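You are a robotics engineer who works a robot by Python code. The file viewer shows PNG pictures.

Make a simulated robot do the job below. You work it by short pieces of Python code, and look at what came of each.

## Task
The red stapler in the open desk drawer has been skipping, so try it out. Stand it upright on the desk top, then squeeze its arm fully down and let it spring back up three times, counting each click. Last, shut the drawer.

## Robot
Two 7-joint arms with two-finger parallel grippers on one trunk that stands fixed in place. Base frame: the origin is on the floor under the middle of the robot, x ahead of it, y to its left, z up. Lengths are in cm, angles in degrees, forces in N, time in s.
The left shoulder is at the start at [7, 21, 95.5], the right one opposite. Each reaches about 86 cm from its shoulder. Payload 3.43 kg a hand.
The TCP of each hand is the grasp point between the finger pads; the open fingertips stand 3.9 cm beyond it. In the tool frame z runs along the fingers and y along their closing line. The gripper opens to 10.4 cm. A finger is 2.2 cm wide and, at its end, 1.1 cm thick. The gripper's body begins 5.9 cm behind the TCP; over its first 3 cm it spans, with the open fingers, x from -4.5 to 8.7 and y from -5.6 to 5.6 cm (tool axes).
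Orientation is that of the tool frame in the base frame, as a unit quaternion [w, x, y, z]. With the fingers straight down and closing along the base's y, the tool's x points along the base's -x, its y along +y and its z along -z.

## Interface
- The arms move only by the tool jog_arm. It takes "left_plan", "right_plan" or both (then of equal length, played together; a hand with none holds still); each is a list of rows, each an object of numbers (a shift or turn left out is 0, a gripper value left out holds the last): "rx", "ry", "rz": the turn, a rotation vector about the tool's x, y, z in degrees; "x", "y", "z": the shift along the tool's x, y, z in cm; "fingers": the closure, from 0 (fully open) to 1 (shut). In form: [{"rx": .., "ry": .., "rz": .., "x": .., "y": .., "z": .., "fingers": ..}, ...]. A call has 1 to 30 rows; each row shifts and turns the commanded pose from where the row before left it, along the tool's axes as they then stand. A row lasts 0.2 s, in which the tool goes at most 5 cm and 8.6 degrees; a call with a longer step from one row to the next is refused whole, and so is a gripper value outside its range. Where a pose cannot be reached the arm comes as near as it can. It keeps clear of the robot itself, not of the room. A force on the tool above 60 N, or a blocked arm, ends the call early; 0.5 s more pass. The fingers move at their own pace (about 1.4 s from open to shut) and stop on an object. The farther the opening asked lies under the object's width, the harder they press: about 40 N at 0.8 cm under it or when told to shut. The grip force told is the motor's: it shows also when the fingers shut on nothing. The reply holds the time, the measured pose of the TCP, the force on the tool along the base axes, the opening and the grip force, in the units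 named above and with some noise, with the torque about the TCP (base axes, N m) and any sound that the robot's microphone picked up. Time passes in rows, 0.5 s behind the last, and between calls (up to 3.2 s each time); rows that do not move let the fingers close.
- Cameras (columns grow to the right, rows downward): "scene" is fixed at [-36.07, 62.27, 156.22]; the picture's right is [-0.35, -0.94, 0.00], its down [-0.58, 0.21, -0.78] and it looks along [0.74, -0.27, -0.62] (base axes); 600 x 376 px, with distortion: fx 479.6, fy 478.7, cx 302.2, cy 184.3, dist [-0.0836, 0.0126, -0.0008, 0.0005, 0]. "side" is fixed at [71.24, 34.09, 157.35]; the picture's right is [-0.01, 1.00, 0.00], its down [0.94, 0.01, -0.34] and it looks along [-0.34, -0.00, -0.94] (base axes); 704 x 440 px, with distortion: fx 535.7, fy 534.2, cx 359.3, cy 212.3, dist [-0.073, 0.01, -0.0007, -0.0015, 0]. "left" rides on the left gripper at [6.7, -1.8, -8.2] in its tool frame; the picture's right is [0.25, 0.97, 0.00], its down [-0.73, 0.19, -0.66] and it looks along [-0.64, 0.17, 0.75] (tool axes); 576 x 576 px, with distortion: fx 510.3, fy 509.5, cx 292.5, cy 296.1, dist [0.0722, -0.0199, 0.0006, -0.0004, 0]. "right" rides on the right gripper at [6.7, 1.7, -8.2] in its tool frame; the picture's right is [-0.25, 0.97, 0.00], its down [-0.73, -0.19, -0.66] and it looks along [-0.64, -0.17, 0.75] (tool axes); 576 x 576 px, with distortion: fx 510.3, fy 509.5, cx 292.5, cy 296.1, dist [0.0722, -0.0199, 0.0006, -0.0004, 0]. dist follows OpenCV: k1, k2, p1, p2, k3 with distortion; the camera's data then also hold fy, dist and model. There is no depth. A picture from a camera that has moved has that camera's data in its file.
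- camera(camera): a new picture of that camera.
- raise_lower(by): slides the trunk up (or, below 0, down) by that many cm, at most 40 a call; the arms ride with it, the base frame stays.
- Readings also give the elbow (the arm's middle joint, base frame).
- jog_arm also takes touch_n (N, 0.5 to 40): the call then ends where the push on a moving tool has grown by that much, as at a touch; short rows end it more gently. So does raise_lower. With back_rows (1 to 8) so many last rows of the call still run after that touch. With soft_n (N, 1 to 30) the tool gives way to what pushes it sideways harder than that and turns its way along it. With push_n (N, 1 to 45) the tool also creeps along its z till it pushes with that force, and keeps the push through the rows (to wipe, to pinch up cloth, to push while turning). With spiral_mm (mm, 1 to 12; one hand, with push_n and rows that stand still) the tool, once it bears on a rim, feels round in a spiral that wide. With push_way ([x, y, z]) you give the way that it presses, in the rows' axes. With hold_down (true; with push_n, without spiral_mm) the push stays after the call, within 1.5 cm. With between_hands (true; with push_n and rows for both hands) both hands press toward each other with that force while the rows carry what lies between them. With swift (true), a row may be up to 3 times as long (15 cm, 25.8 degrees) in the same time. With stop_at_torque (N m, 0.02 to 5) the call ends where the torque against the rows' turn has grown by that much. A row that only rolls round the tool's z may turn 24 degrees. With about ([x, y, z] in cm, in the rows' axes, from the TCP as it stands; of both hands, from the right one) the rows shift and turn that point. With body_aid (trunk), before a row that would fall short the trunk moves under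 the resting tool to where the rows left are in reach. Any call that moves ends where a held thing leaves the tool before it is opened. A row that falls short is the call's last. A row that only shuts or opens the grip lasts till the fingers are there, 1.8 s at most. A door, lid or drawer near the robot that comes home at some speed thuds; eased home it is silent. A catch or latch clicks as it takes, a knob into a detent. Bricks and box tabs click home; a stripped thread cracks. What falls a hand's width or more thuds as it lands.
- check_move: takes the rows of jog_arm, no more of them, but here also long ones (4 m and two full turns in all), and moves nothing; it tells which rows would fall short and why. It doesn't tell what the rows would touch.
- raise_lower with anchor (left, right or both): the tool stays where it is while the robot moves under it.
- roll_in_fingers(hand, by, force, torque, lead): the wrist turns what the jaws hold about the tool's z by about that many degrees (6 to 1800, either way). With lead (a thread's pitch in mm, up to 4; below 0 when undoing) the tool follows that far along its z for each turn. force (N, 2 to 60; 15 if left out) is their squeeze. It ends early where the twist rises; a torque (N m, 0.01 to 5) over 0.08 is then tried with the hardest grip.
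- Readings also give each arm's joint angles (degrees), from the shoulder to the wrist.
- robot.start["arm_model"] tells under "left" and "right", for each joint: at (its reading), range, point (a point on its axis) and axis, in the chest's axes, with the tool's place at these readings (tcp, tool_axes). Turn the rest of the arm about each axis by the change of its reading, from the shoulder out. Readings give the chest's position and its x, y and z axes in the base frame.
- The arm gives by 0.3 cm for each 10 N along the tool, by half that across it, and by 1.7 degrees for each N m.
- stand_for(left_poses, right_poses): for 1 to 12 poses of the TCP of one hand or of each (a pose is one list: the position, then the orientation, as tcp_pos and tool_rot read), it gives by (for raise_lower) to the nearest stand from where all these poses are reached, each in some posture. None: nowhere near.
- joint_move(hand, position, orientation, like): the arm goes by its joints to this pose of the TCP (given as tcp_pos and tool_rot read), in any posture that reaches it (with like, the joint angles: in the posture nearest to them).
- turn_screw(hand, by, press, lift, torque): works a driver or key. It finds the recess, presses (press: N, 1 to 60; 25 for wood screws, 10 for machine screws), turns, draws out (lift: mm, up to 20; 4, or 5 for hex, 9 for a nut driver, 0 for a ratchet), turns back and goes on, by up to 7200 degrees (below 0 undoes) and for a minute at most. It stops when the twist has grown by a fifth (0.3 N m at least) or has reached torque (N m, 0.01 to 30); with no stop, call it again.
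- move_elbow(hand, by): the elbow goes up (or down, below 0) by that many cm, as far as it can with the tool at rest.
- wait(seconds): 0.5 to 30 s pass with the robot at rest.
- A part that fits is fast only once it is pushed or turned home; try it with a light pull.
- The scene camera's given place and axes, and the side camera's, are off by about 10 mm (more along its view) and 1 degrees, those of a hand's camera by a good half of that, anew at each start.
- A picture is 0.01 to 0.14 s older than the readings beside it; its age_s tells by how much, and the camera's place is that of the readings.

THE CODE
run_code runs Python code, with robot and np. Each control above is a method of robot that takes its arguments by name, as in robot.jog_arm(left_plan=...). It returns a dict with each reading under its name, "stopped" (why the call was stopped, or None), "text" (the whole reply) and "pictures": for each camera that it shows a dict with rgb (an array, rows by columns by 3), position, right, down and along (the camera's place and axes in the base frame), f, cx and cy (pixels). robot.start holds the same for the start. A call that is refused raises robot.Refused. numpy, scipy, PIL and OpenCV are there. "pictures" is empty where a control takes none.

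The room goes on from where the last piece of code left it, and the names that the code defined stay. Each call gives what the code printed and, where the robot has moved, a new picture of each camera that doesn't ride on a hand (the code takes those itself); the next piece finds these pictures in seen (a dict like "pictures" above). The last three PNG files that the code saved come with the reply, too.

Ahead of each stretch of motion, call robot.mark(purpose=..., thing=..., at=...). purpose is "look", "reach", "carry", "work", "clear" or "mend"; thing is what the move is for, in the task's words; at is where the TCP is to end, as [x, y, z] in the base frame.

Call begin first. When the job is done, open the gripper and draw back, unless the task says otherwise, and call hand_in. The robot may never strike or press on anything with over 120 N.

Request:
begin()

```text
The code runs in /workdir/runs/start0.
time_s: 0.0
left_tcp_pos: [28.63, 42.73, 102.44]
left_tool_rot: [-0.001, 0.0, 1.0, -0.002]
left_contact_force: [0.1, -0.3, 0.2]
left_torque: [0.01, 0.0, -0.02]
left_opening: 10.4
left_grip_force: 0.0
left_joint angles: [11.5, 146.7, 3.7, 109.9, -83.4, 58.1, 109.3]
left_elbow: [3.99, 40.27, 125.38]
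right_tcp_pos: [37.29, 6.35, 99.17]
right_tool_rot: [0.0, 0.0, 1.0, -0.002]
right_contact_force: [0.0, -0.5, 0.4]
right_torque: [0.02, 0.02, 0.01]
right_opening: 10.4
right_grip_force: 0.2
right_joint angles: [150.5, -1.8, -105.8, 95.1, -63.0, 58.4, -167.0]
right_elbow: [25.26, -17.12, 125.94]
trunk travel left (down, up): [-44.9, 49.1]
chest position: [0.26, 0.18, 95.43]
chest axes: [[1.0, 0.0, -0.0022], [0.0, 1.0, -0.0019], [0.0022, 0.0019, 1.0]]
at 0 s; pictures: scene, side
```

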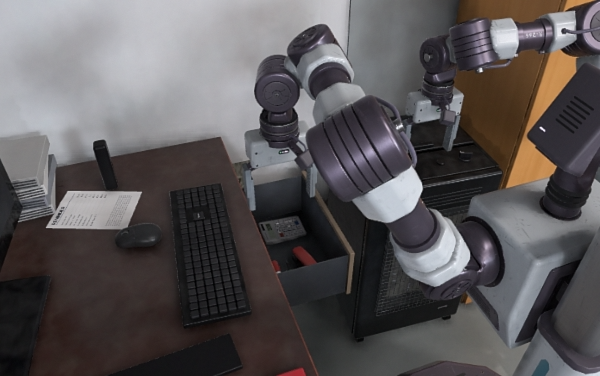

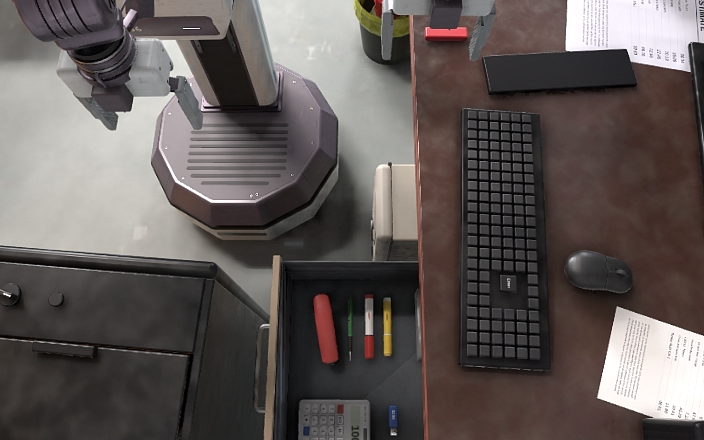

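```python
from PIL import Image
import cv2, json
print(robot.start.keys())
for k,v in robot.start.items():
    if k not in('pictures',): print(k, v)
P=robot.start['pictures']
for n,p in P.items():
    print(n,{k:v for k,v in p.items() if k!='rgb'})
def save(rgb,name,box=None,s=1):
    im=Image.fromarray(np.asarray(rgb).astype(np.uint8))
    if box: im=im.crop(box)
    if s!=1: im=im.resize((int(im.width*s),int(im.height*s)),Image.LANCZOS)
    im.save(name)
save(P['side']['rgb'],'a.png',(230,230,470,440),5)
save(P['scene']['rgb'],'b.png',None,2.4)
save(P['side']['rgb'],'c.png',None,2)
```

```text
dict_keys(['stopped', 'text', 'time_s', 'left_tcp_pos', 'left_tool_rot', 'left_contact_force', 'left_torque', 'left_opening', 'left_grip_force', 'left_joint angles', 'left_elbow', 'right_tcp_pos', 'right_tool_rot', 'right_contact_force', 'right_torque', 'right_opening', 'right_grip_force', 'right_joint angles', 'right_elbow', 'trunk travel left (down, up)', 'chest position', 'chest axes', 'pictures', 'arm_model'])
stopped None
text time_s: 0.0
left_tcp_pos: [28.63, 42.73, 102.44]
left_tool_rot: [-0.001, 0.0, 1.0, -0.002]
left_contact_force: [0.1, -0.3, 0.2]
left_torque: [0.01, 0.0, -0.02]
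left_opening: 10.4
left_grip_force: 0.0
left_joint angles: [11.5, 146.7, 3.7, 109.9, -83.4, 58.1, 109.3]
left_elbow: [3.99, 40.27, 125.38]
right_tcp_pos: [37.29, 6.35, 99.17]
right_tool_rot: [0.0, 0.0, 1.0, -0.002]
right_contact_force: [0.0, -0.5, 0.4]
right_torque: [0.02, 0.02, 0.01]
right_opening: 10.4
right_grip_force: 0.2
right_joint angles: [150.5, -1.8, -105.8, 95.1, -63.0, 58.4, -167.0]
right_elbow: [25.26, -17.12, 125.94]
trunk travel left (down, up): [-44.9, 49.1]
chest position: [0.26, 0.18, 95.43]
chest axes: [[1.0, 0.0, -0.0022], [0.0, 1.0, -0.0019], [0.0022, 0.0019, 1.0]]
time_s 0.0
left_tcp_pos [28.63, 42.73, 102.44]
left_tool_rot [-0.001, 0.0, 1.0, -0.002]
left_contact_force [0.1, -0.3, 0.2]
left_torque [0.01, 0.0, -0.02]
left_opening 10.4
left_grip_force 0.0
left_joint angles [11.5, 146.7, 3.7, 109.9, -83.4, 58.1, 109.3]
left_elbow [3.99, 40.27, 125.38]
right_tcp_pos [37.29, 6.35, 99.17]
right_tool_rot [0.0, 0.0, 1.0, -0.002]
right_contact_force [0.0, -0.5, 0.4]
right_torque [0.02, 0.02, 0.01]
right_opening 10.4
right_grip_force 0.2
right_joint angles [150.5, -1.8, -105.8, 95.1, -63.0, 58.4, -167.0]
right_elbow [25.26, -17.12, 125.94]
trunk travel left (down, up) [-44.9, 49.1]
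chest position [0.26, 0.18, 95.43]
chest axes [[1.0, 0.0, -0.0022], [0.0, 1.0, -0.0019], [0.0022, 0.0019, 1.0]]
arm_model {'left': {'at': [11.46, 146.74, 3.68, 109.86, -83.41, 58.14, 109.33], 'range': [[-66.0, 170.0], [-23.0, 147.0], [-147.0, 147.0], [2.0, 144.0], [-84.0, 84.0], [-115.0, 115.0], [-172.0, 172.0]], 'point': [[6.79, 13.7, 0.06], [6.79, 20.77, 0.08], [5.0, 26.6, 8.82], [3.76, 40.03, 29.92], [25.92, 36.25, 31.21], [28.07, 42.33, 27.23], [28.09, 42.34, 21.73]], 'axis': [[0.0, -1.0, -0.0019], [0.9796, -0.0004, 0.2009], [0.168, -0.5468, -0.8202], [0.1729, 0.8355, -0.5216], [-0.1717, -0.4959, -0.8512], [-0.9436, 0.331, -0.0025], [-0.0035, -0.0025, 1.0]], 'slides': [False, False, False, False, False, False, False], 'tcp': [28.14, 42.38, 7.28], 'tool_axes': [[-1.0, -0.0001, -0.0035], [-0.0001, 1.0, 0.0025], [0.0035, 0.0025, -1.0]]}, 'right': {'at': [150.53, -1.8, -105.76, 95.14, -63.0, 58.36, -167.05], 'range': [[-66.0, 170.0], [-23.0, 147.0], [-147.0, 147.0], [2.0, 144.0], [-84.0, 84.0], [-115.0, 115.0], [-172.0, 172.0]], 'point': [[6.79, -14.06, 0.01], [6.79, -21.13, 0.0], [12.01, -20.81, 9.28], [24.86, -17.16, 30.47], [30.35, 4.52, 27.81], [36.65, 5.98, 23.87], [36.67, 5.99, 18.37]], 'axis': [[0.0, -1.0, -0.0019], [0.8717, 0.0009, -0.4901], [0.4898, 0.0297, 0.8713], [-0.8431, 0.2705, 0.4647], [0.5077, 0.1157, 0.8537], [-0.2249, 0.9744, 0.0017], [0.004, 0.0026, -1.0]], 'slides': [False, False, False, False, False, False, False], 'tcp': [36.73, 6.03, 3.92], 'tool_axes': [[-1.0, -0.0008, -0.004], [-0.0008, 1.0, 0.0026], [0.004, 0.0026, -1.0]]}}
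scene {'position': array([-36.07,  62.27, 156.22]), 'right': array([-0.3454, -0.9385,  0.    ]), 'down': array([-0.5825,  0.2144, -0.784 ]), 'along': array([ 0.7358, -0.2708, -0.6207]), 'f': 479.6, 'cx': 302.2, 'cy': 184.3, 'fy': 478.7, 'dist': array([-0.0836,  0.0126, -0.0008,  0.0005,  0.    ]), 'model': 'radial', 'age_s': 0.106}
right {'position': array([ 30.42,   8.21, 107.46]), 'right': array([ 2.529e-01,  9.675e-01, -6.000e-04]), 'down': array([ 0.7296, -0.1904,  0.6569]), 'along': array([ 0.6355, -0.1666, -0.7539]), 'f': 510.3, 'cx': 292.5, 'cy': 296.1, 'fy': 509.5, 'dist': array([ 0.0722, -0.0199,  0.0006, -0.0004,  0.    ]), 'model': 'radial', 'age_s': 0.032}
left {'position': array([ 21.81,  41.18, 110.59]), 'right': array([-2.547e-01,  9.671e-01, -6.000e-04]), 'down': array([0.7292, 0.1924, 0.6567]), 'along': array([ 0.6351,  0.1668, -0.7542]), 'f': 510.3, 'cx': 292.5, 'cy': 296.1, 'fy': 509.5, 'dist': array([ 0.0722, -0.0199,  0.0006, -0.0004,  0.    ]), 'model': 'radial', 'age_s': 0.02}
side {'position': array([ 71.24,  34.09, 157.35]), 'right': array([-0.006,  1.   ,  0.   ]), 'down': array([ 0.939 ,  0.0057, -0.344 ]), 'along': array([-0.344 , -0.0021, -0.939 ]), 'f': 535.7, 'cx': 359.3, 'cy': 212.3, 'fy': 534.2, 'dist': array([-0.073 ,  0.01  , -0.0007, -0.0015,  0.    ]), 'model': 'radial', 'age_s': 0.102}
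at 0 s; pictures: a.png, b.png, c.png
```

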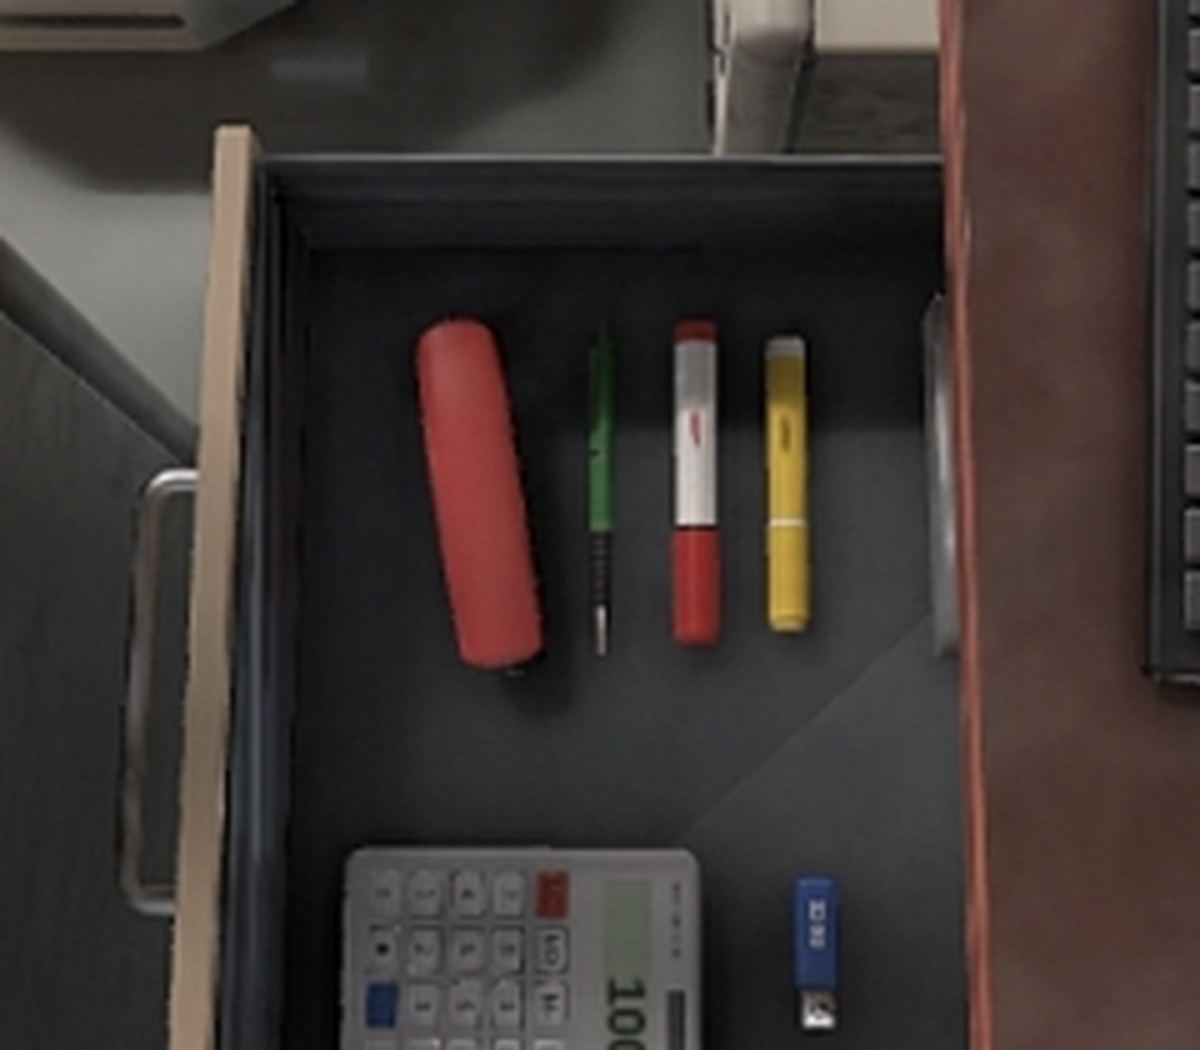

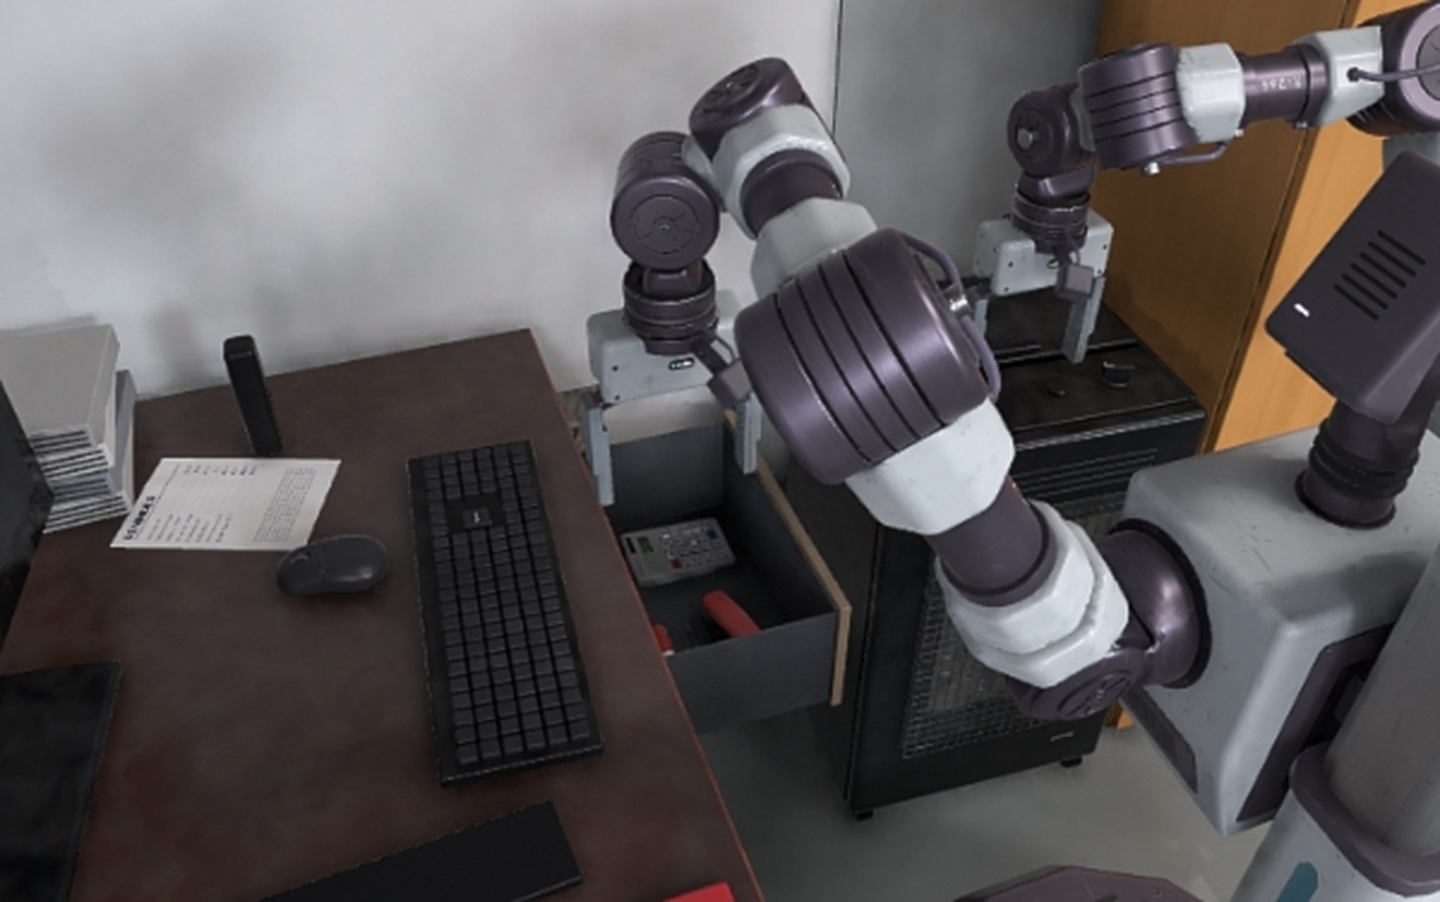

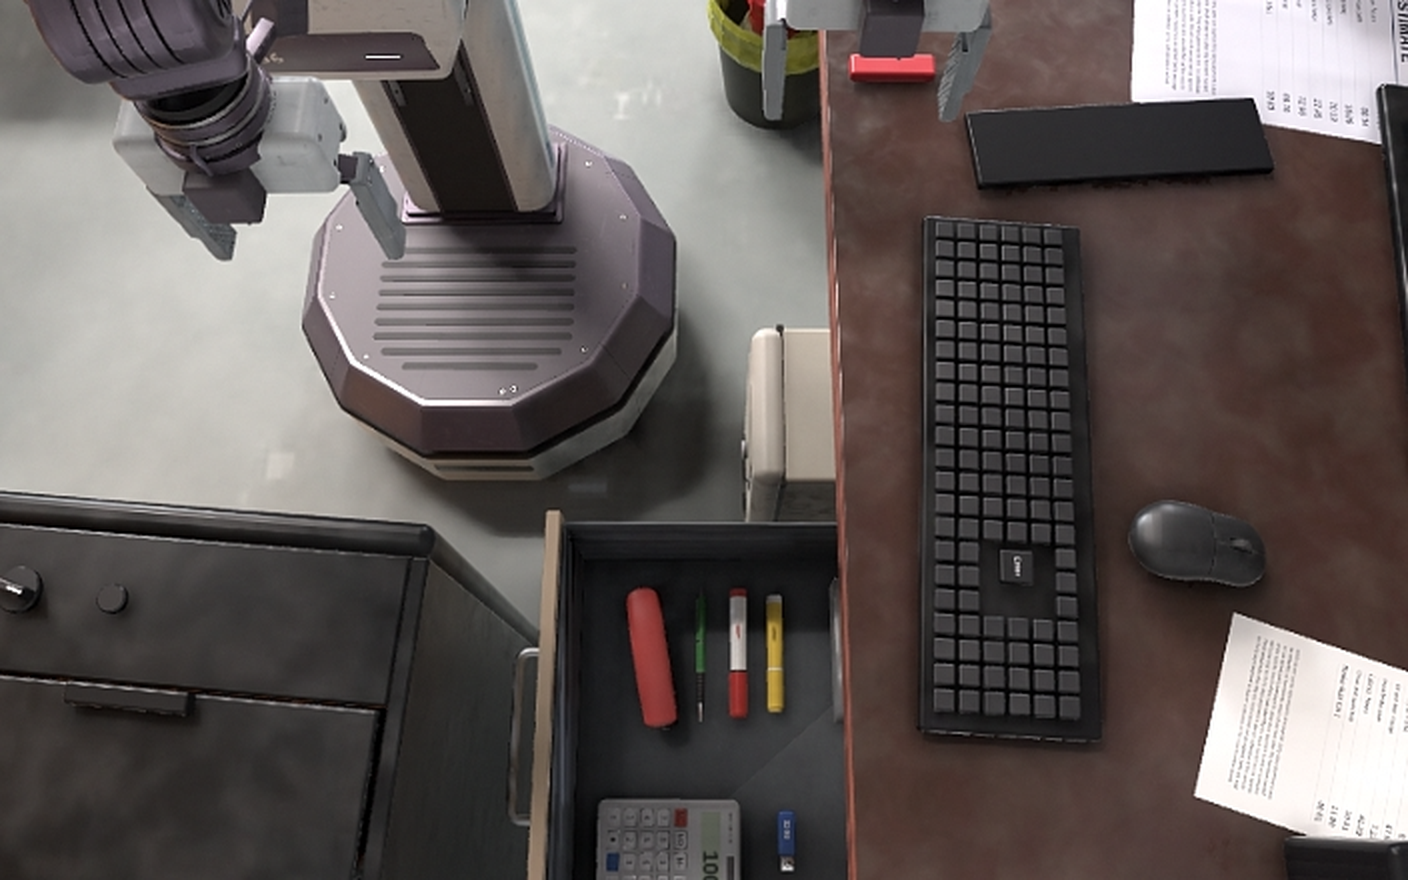

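```python
save(P['left']['rgb'],'a.png',None,2)
save(P['right']['rgb'],'b.png',None,2)
save(P['scene']['rgb'],'c.png',(230,150,400,330),6)
```

```text
at 0 s; pictures: a.png, b.png, c.png
```

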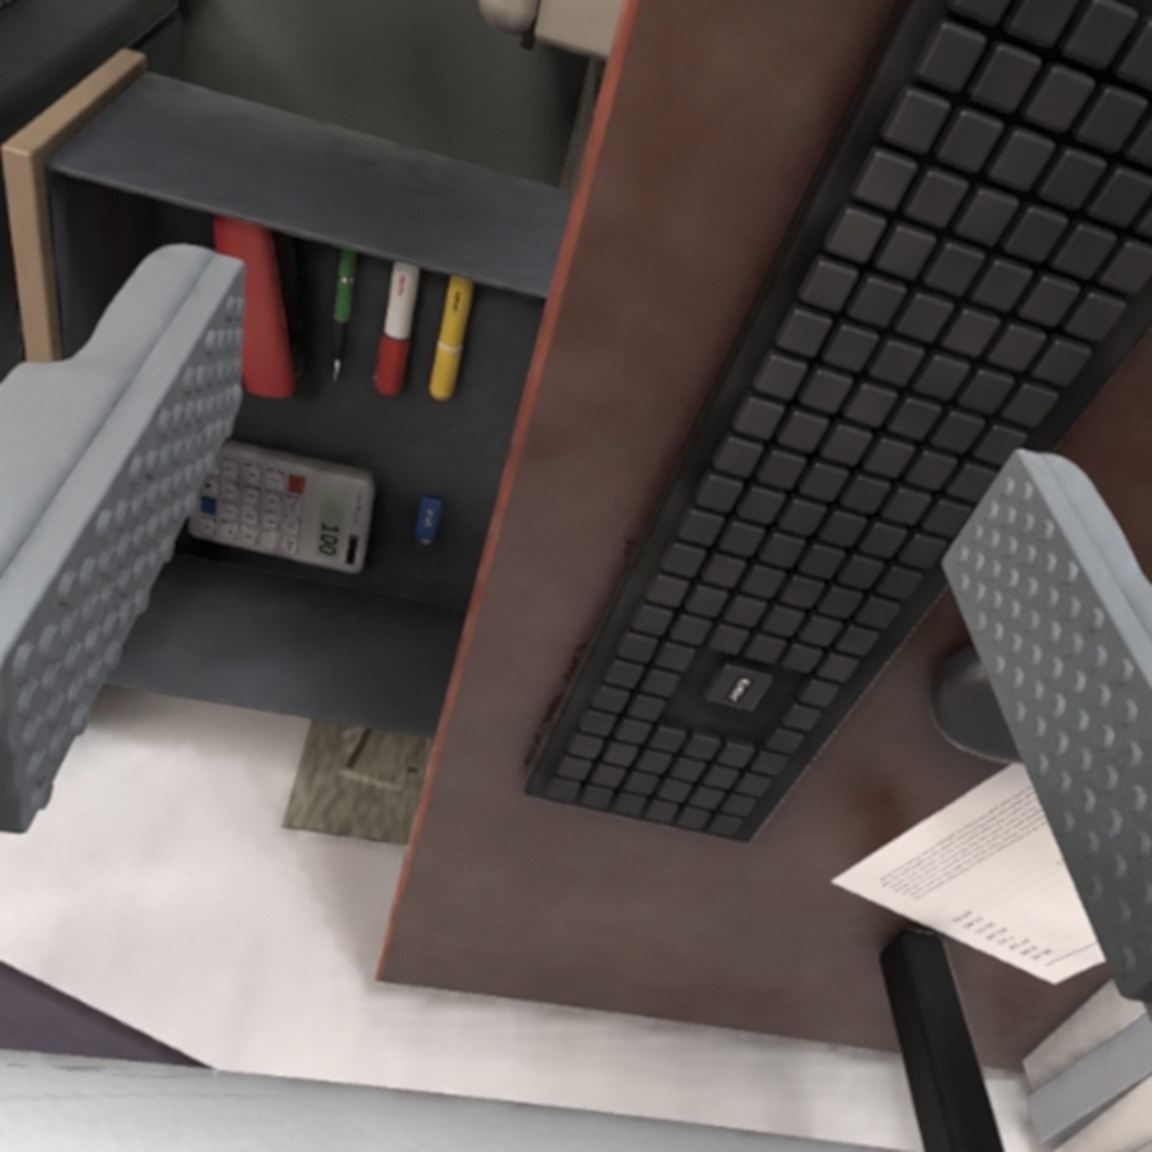

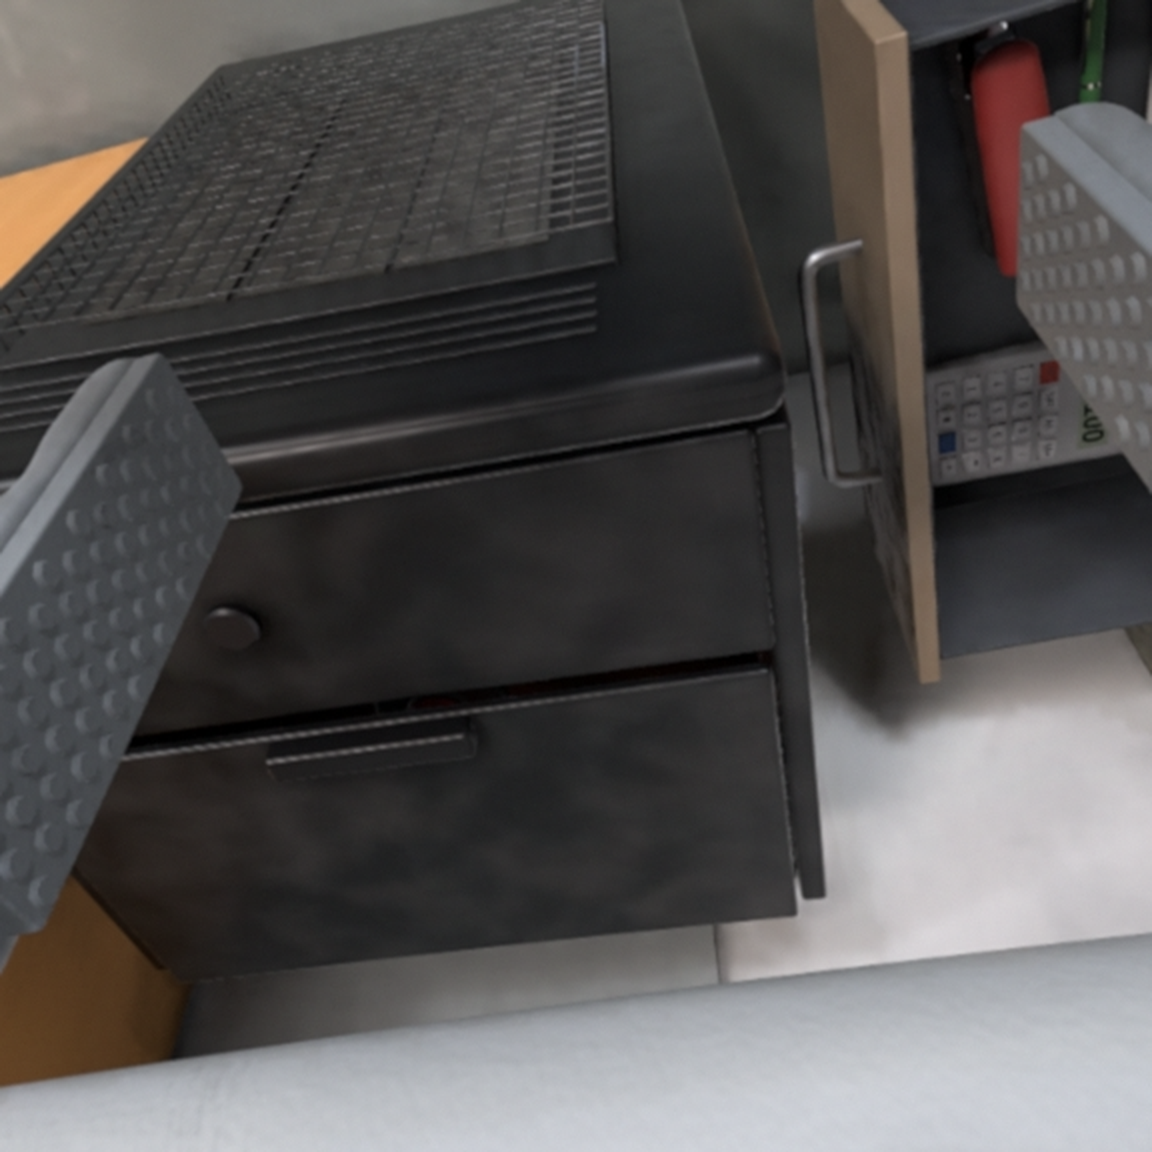

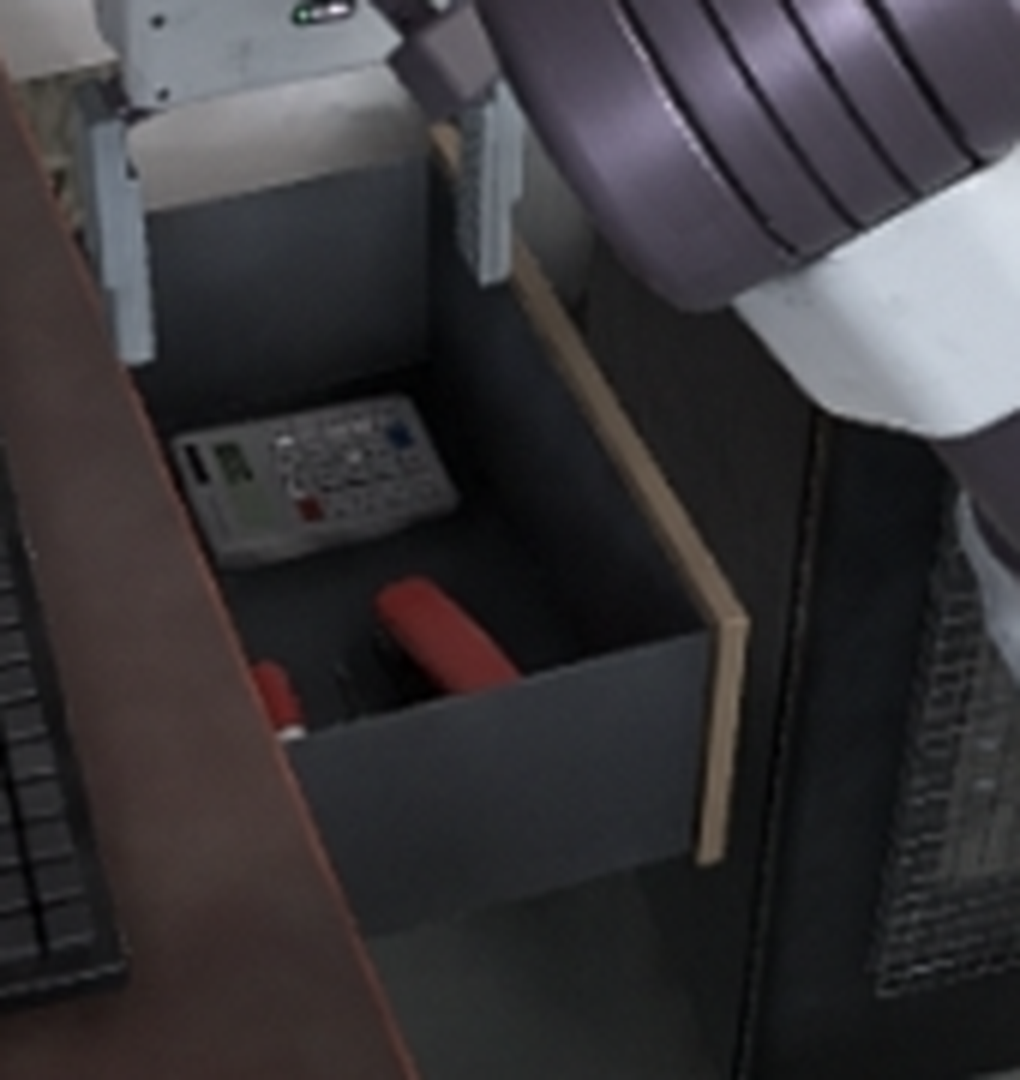

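```python
from scipy.spatial.transform import Rotation as Rot
from scipy.optimize import least_squares
def Kof(p): return np.array([[p['f'],0,p['cx']],[0,p.get('fy',p['f']),p['cy']],[0,0,1.]])
def Rof(p): return np.array([p['right'],p['down'],p['along']],float)
def ray(p,u,v):
    n=cv2.undistortPoints(np.array([[[u,v]]],float),Kof(p),np.array(p['dist'],float))[0,0]
    d=Rof(p).T@np.array([n[0],n[1],1]); return np.array(p['position'],float),d/np.linalg.norm(d)
def proj(p,X):
    X=np.atleast_2d(np.array(X,float)); c=(X-np.array(p['position']))@Rof(p).T
    return cv2.projectPoints(c,np.zeros(3),np.zeros(3),Kof(p),np.array(p['dist'],float))[0][:,0,:]
def onz(p,u,v,z):
    o,d=ray(p,u,v); return o+d*(z-o[2])/d[2]
def tri(obs):
    A=np.zeros((3,3));b=np.zeros(3)
    for p,u,v in obs:
        o,d=ray(p,u,v);M=np.eye(3)-np.outer(d,d);A+=M;b+=M@o
    X=np.linalg.solve(A,b)
    return X,[np.round(proj(p,X)[0]-[u,v],1) for p,u,v in obs]
np.set_printoptions(precision=2,suppress=True)
S,C,L,R_=P['side'],P['scene'],P['left'],P['right']
pts={
'front_top_near_out':[(S,273.2,255.2),(C,353.8,252.9),(L,2,73.5),(R_,438.3,20.7)],
'front_top_near_in':[(S,279.6,255.1),(C,349.6,253.4),(L,12.7,76.3),(R_,452.3,17.3)],
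'front_bot_near_in':[(C,346,293.5),(L,72.5,28.3)],
'front_top_far_in':[(C,301.3,170.5),(R_,469,340)],
'calc_red':[(S,340.1,408.4),(C,281.3,234.4),(L,148,242),(R_,524.5,186)],
'calc_blue':[(S,305.8,430.6),(C,296.3,222.2),(L,104,252),(R_,473.3,221)],
'kb_enter':[(S,507.8,283),(C,198,215.5),(L,370,344.5)],
'paper_corner':[(S,597.5,398),(C,141.3,191.7),(L,527,491)],
'paper_corner2':[(S,617,306.5),(C,126,229),(L,416,440.5)],
'desk_far_corner':[(C,220,136.8),(L,188.5,489.5)],
'marker_red_end':[(S,368.8,357.5),(C,274,261),(L,193.5,195)],
'usb':[(S,393.2,414),(L,214.3,259)],
'stapler_front':[(S,330.3,362.5),(C,296.5,247),(L,135,197)],
'stapler_rear':[(S,320.6,294),(R_,502,21.5)],
'handle_near':[(S,261.5,326),(R_,408,129)],
'handle_far':[(S,256.5,409),(R_,419,239)],
'heater_corner':[(S,214,265),(R_,385,181)],
}
for k,o in pts.items():
    X,e=tri(o);print(k,X,e)
```

```text
front_top_near_out [44.61 17.76 59.47] [array([0.6, 2.3]), array([-1. ,  1.5]), array([-14.5,  -7. ]), array([8. , 0.7])]
front_top_near_in [44.6  18.91 59.65] [array([0.1, 2.1]), array([-0.6,  1.6]), array([-12.4,  -5.5]), array([8.8, 0.4])]
front_bot_near_in [44.55 19.55 43.11] [array([-2.4,  0.6]), array([-6.8, -2.8])]
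front_top_far_in [83.75 18.34 60.56] [array([0.4, 1.1]), array([1.1, 3.1])]
calc_red [71.9  30.21 45.4 ] [array([-0.5,  0.9]), array([-1.1,  2.1]), array([-7. , -0.3]), array([5.4, 0.6])]
calc_blue [76.12 23.56 44.92] [array([-0.3,  0.8]), array([-1.3,  2.2]), array([-7.7,  0.3]), array([4.3, 0.7])]
kb_enter [53.38 56.5  78.17] [array([ 0.2, -1. ]), array([-0.8,  1.1]), array([-3.7,  2.4])]
paper_corner [66.48 70.78 81.17] [array([ 23.7, -29.5]), array([-11. ,  -3.8]), array([-73.5, -18.3])]
paper_corner2 [59.   70.18 79.15] [array([-13.1,  11.1]), array([ 11. , -17.1]), array([ 60.6, -25.2])]
desk_far_corner [86.7  43.78 77.16] [array([-0.7,  2.9]), array([-4.3,  6.5])]
marker_red_end [61.67 36.16 45.85] [array([ 0.9, -0.7]), array([-1.8,  0.9]), array([-5.8,  0.4])]
usb [72.78 41.22 44.73] [array([1.8, 0.1]), array([-2.2, -0.7])]
stapler_front [62.89 28.45 47.95] [array([ 0.7, -0.6]), array([-2.1,  1.3]), array([-7.1,  0.7])]
stapler_rear [49.39 25.76 48.02] [array([-1.1,  0.7]), array([ 2.4, -2.2])]
handle_near [56.52 14.77 51.87] [array([-0.6,  0.3]), array([ 1. , -0.8])]
handle_far [72.04 14.68 51.49] [array([-0.9,  0.3]), array([ 1.1, -0.7])]
heater_corner [49.83 10.29 73.48] [array([-1.1,  0.3]), array([ 2.1, -1.5])]
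at 0 s; pictures: none, as the robot has not moved
```

```python
def q2R(q): return Rot.from_quat([q[1],q[2],q[3],q[0]]).as_matrix()
def R2q(R):
    q=Rot.from_matrix(R).as_quat(); return [float(q[3]),float(q[0]),float(q[1]),float(q[2])]
st=robot.start
for hand,cam in(('left',L),('right',R_)):
    Rt=q2R(st[hand+'_tool_rot']);t=np.array(st[hand+'_tcp_pos'])
    print(hand,'cam in tool',Rt.T@(cam['position']-t))
    for sy in(-1,1):
        for sx in(1,-1):
            X=t+Rt@np.array([1.1*sx,5.2*sy,3.9])
            print(hand,sx,sy,X,'own',proj(cam,X)[0]*2,'side',proj(S,X)[0],'scene',proj(C,X)[0])
def grid(p,name,box,s,step=10,gamma=1.0,marks=None):
    a=(255*(np.asarray(p['rgb'])/255.)**gamma).astype(np.uint8)
    x0,y0,x1,y1=box
    im=cv2.resize(a[y0:y1,x0:x1],None,fx=s,fy=s,interpolation=cv2.INTER_CUBIC).copy()
    for x in range((x0//step+1)*step,x1,step):
        X=int((x-x0+.5)*s);cv2.line(im,(X,0),(X,8),(0,255,0),1);cv2.putText(im,str(x),(X-12,20),0,.38,(0,255,0),1)
        for y in range((y0//step+1)*step,y1,step):
            cv2.circle(im,(X,int((y-y0+.5)*s)),1,(0,255,0),-1)
    for y in range((y0//step+1)*step,y1,step):
        Y=int((y-y0+.5)*s);cv2.line(im,(0,Y),(8,Y),(0,255,0),1);cv2.putText(im,str(y),(10,Y+4),0,.38,(0,255,0),1)
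    if marks is not None:
        for u,v in marks: cv2.drawMarker(im,(int((u-x0+.5)*s),int((v-y0+.5)*s)),(0,255,255),cv2.MARKER_CROSS,10,1)
    Image.fromarray(im).save(name)
grid(S,'a.png',(40,0,230,150),6)
grid(S,'b.png',(360,0,520,120),7)
grid(C,'c.png',(230,70,480,220),5)
```

```text
left cam in tool [ 6.84 -1.58 -8.13]
left 1 -1 [27.52 37.51 98.56] own [154.85 210.73] side [387.17  54.98] scene [309.01 199.59]
left -1 -1 [29.72 37.51 98.56] own [158.59 374.89] side [387.41  68.93] scene [304.88 192.59]
left 1 1 [27.52 47.91 98.52] own [962.16 409.05] side [465.62  56.05] scene [255.18 212.57]
left -1 1 [29.72 47.91 98.52] own [888.2  534.25] side [466.78  69.96] scene [251.91 205.12]
right cam in tool [ 6.87  1.83 -8.3 ]
right 1 -1 [36.19  1.13 95.29] own [188.54 413.01] side [113.82 124.43] scene [445.71 151.44]
right -1 -1 [38.39  1.13 95.29] own [263.4  536.89] side [111.   139.06] scene [440.33 146.33]
right 1 1 [36.19 11.53 95.25] own [979.69 218.26] side [190.57 124.37] scene [405.55 160.75]
right -1 1 [38.39 11.53 95.25] own [979.57 378.78] side [188.57 139.1 ] scene [400.59 155.36]
at 0 s; pictures: a.png, b.png, c.png
```

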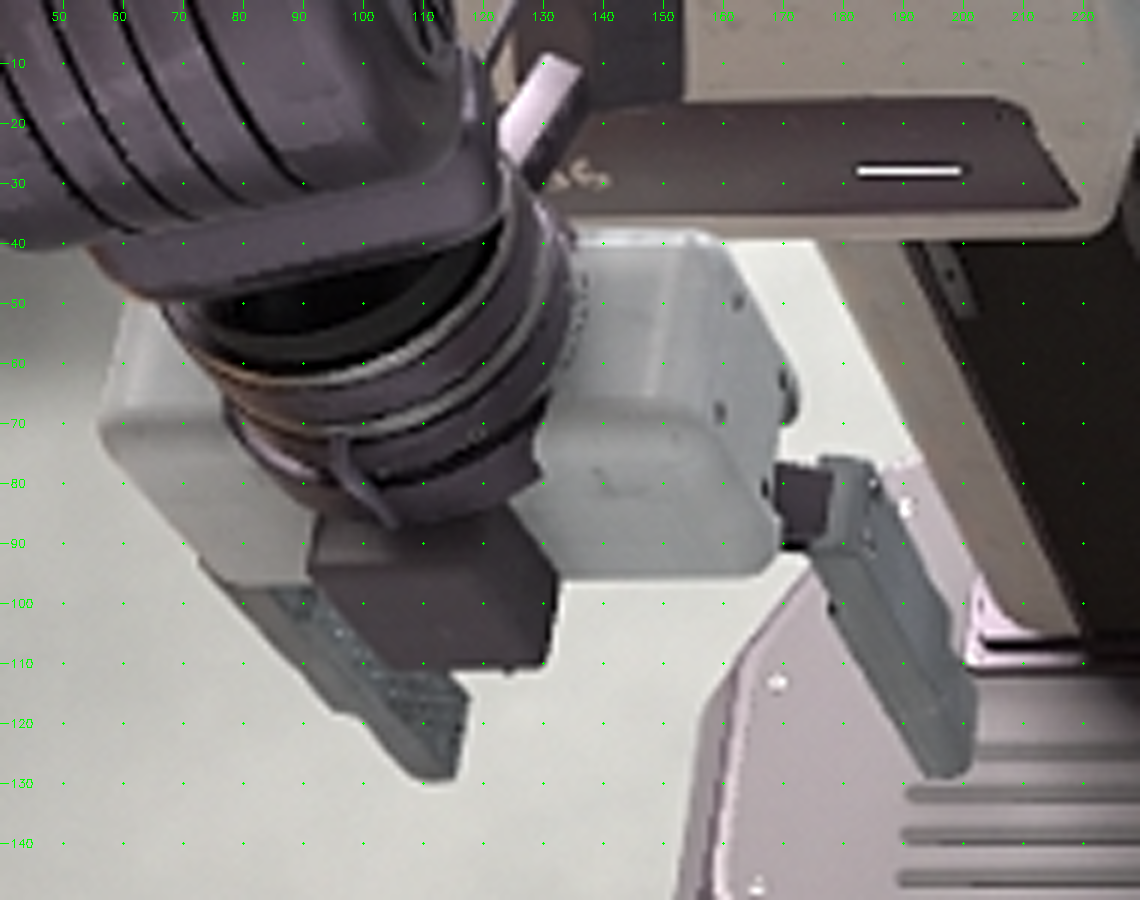

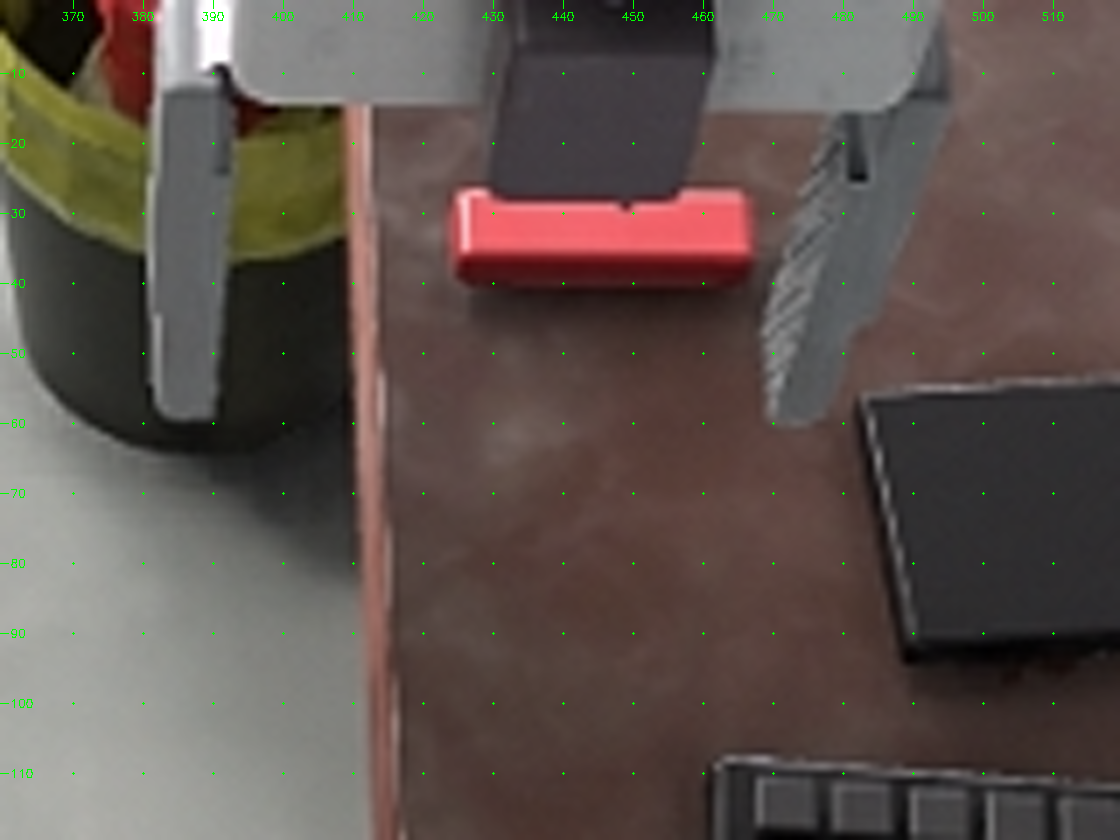

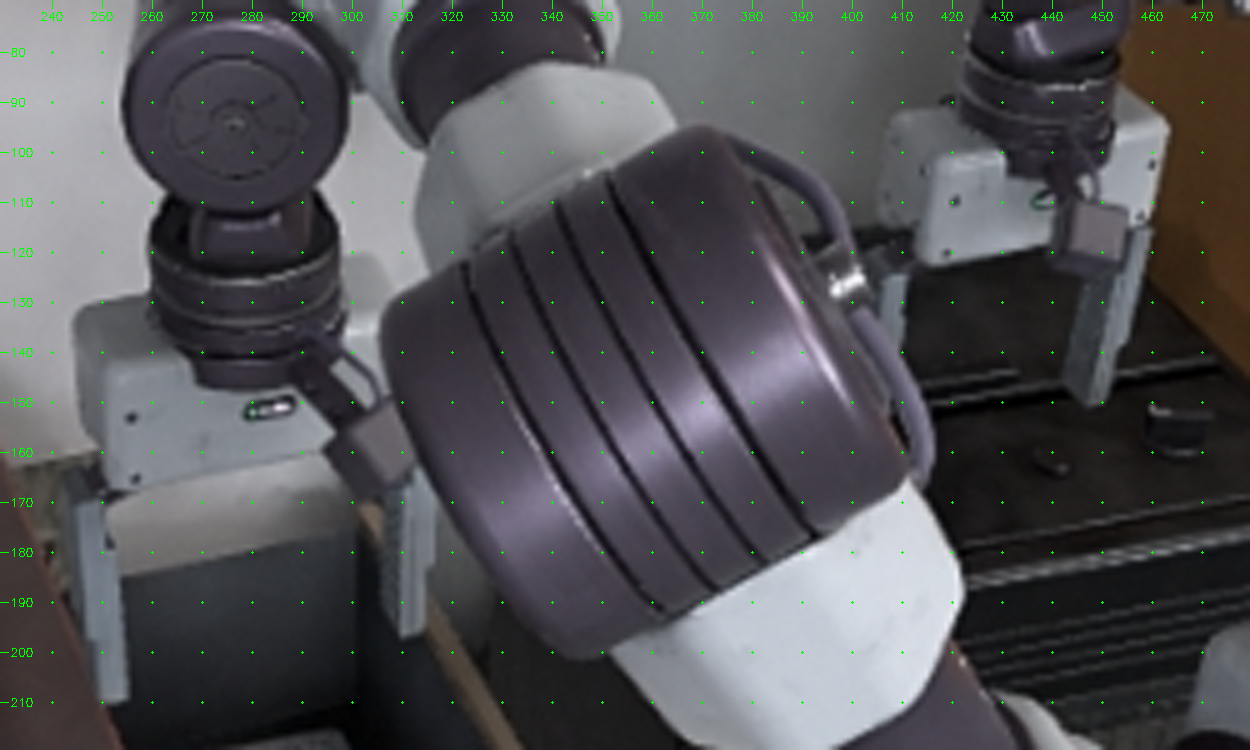

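```python
grid(L,'a.png',(0,0,300,300),4,20,0.7)
grid(R_,'b.png',(350,0,576,350),4,20,0.7)
grid(S,'c.png',(240,240,440,440),6,10,0.6)
```

```text
at 0 s; pictures: a.png, b.png, c.png
```

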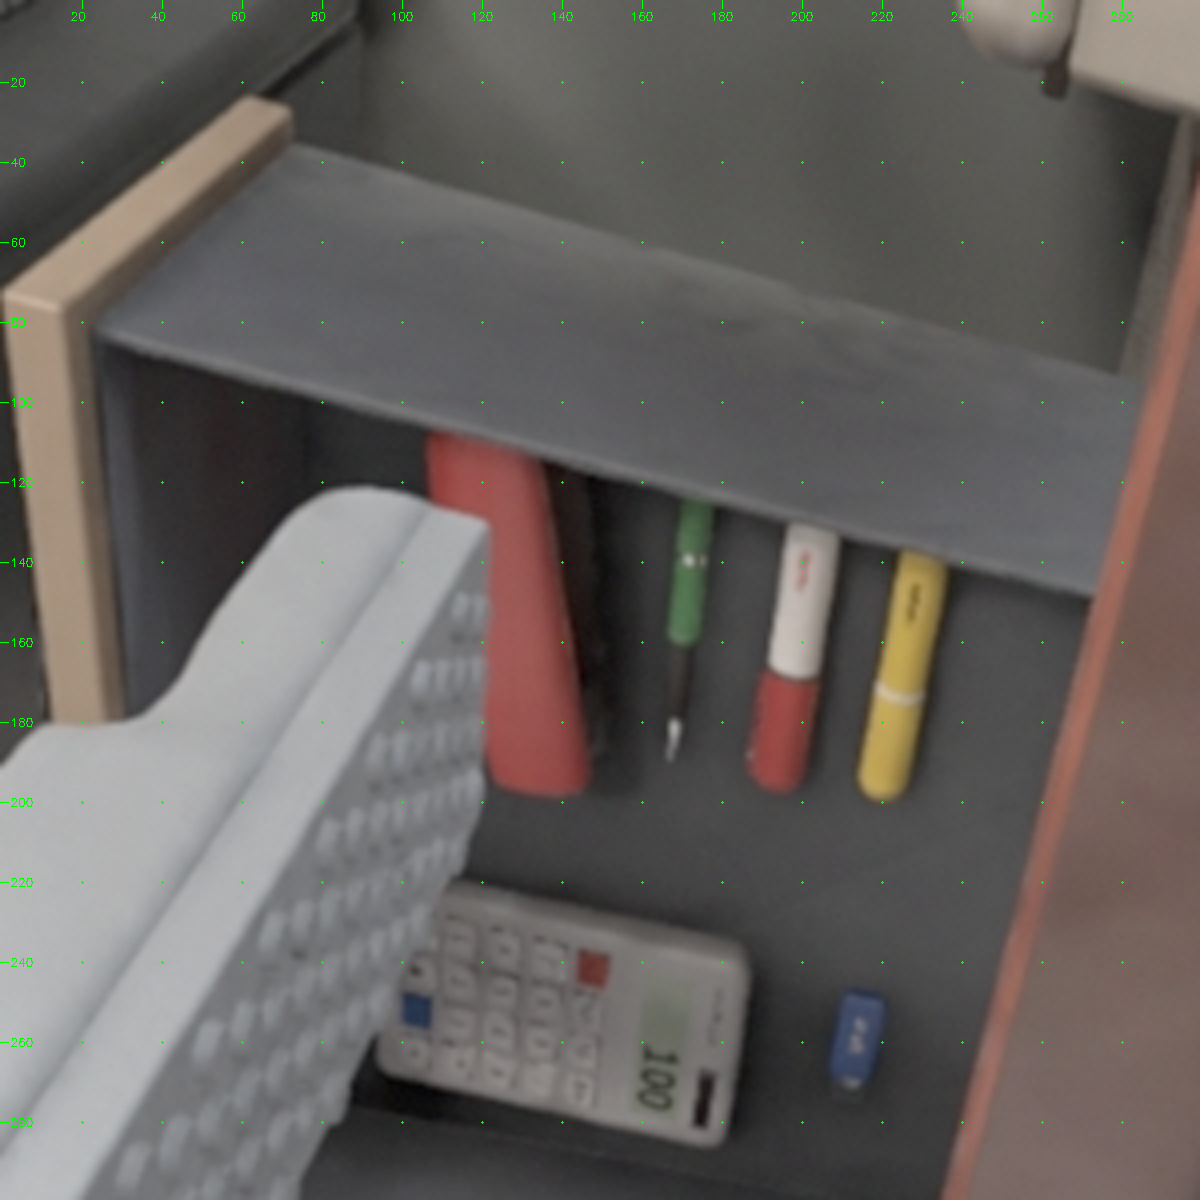

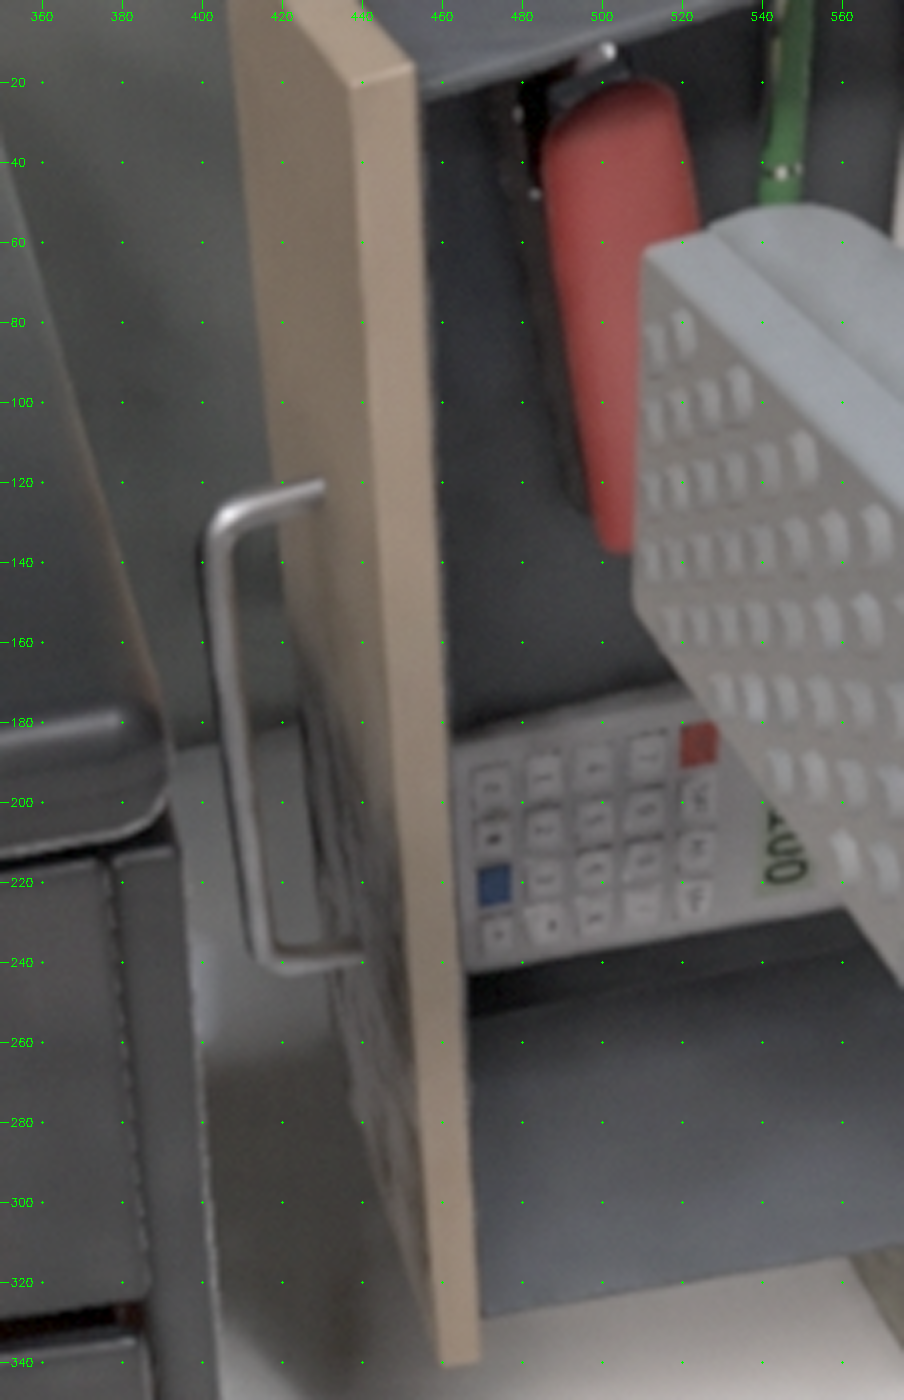

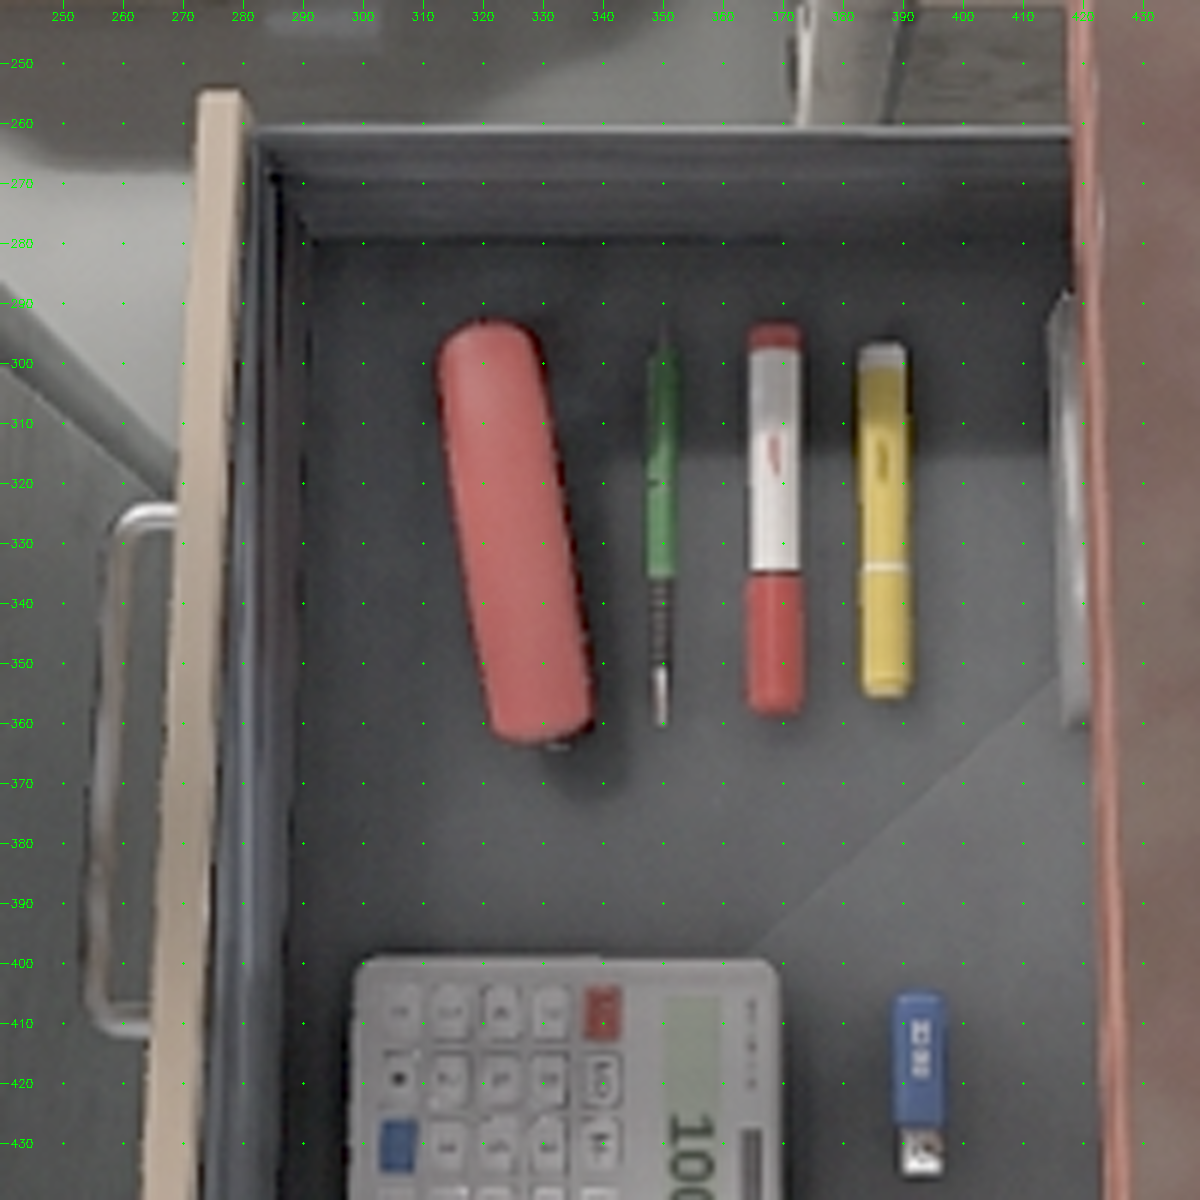

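```python
grid(L,'a.png',(170,200,576,576),3,20,0.7)
grid(C,'b.png',(0,120,330,376),4,10,0.6)
grid(S,'c.png',(420,30,704,440),3,20,0.7)
```

```text
at 0 s; pictures: a.png, b.png, c.png
```

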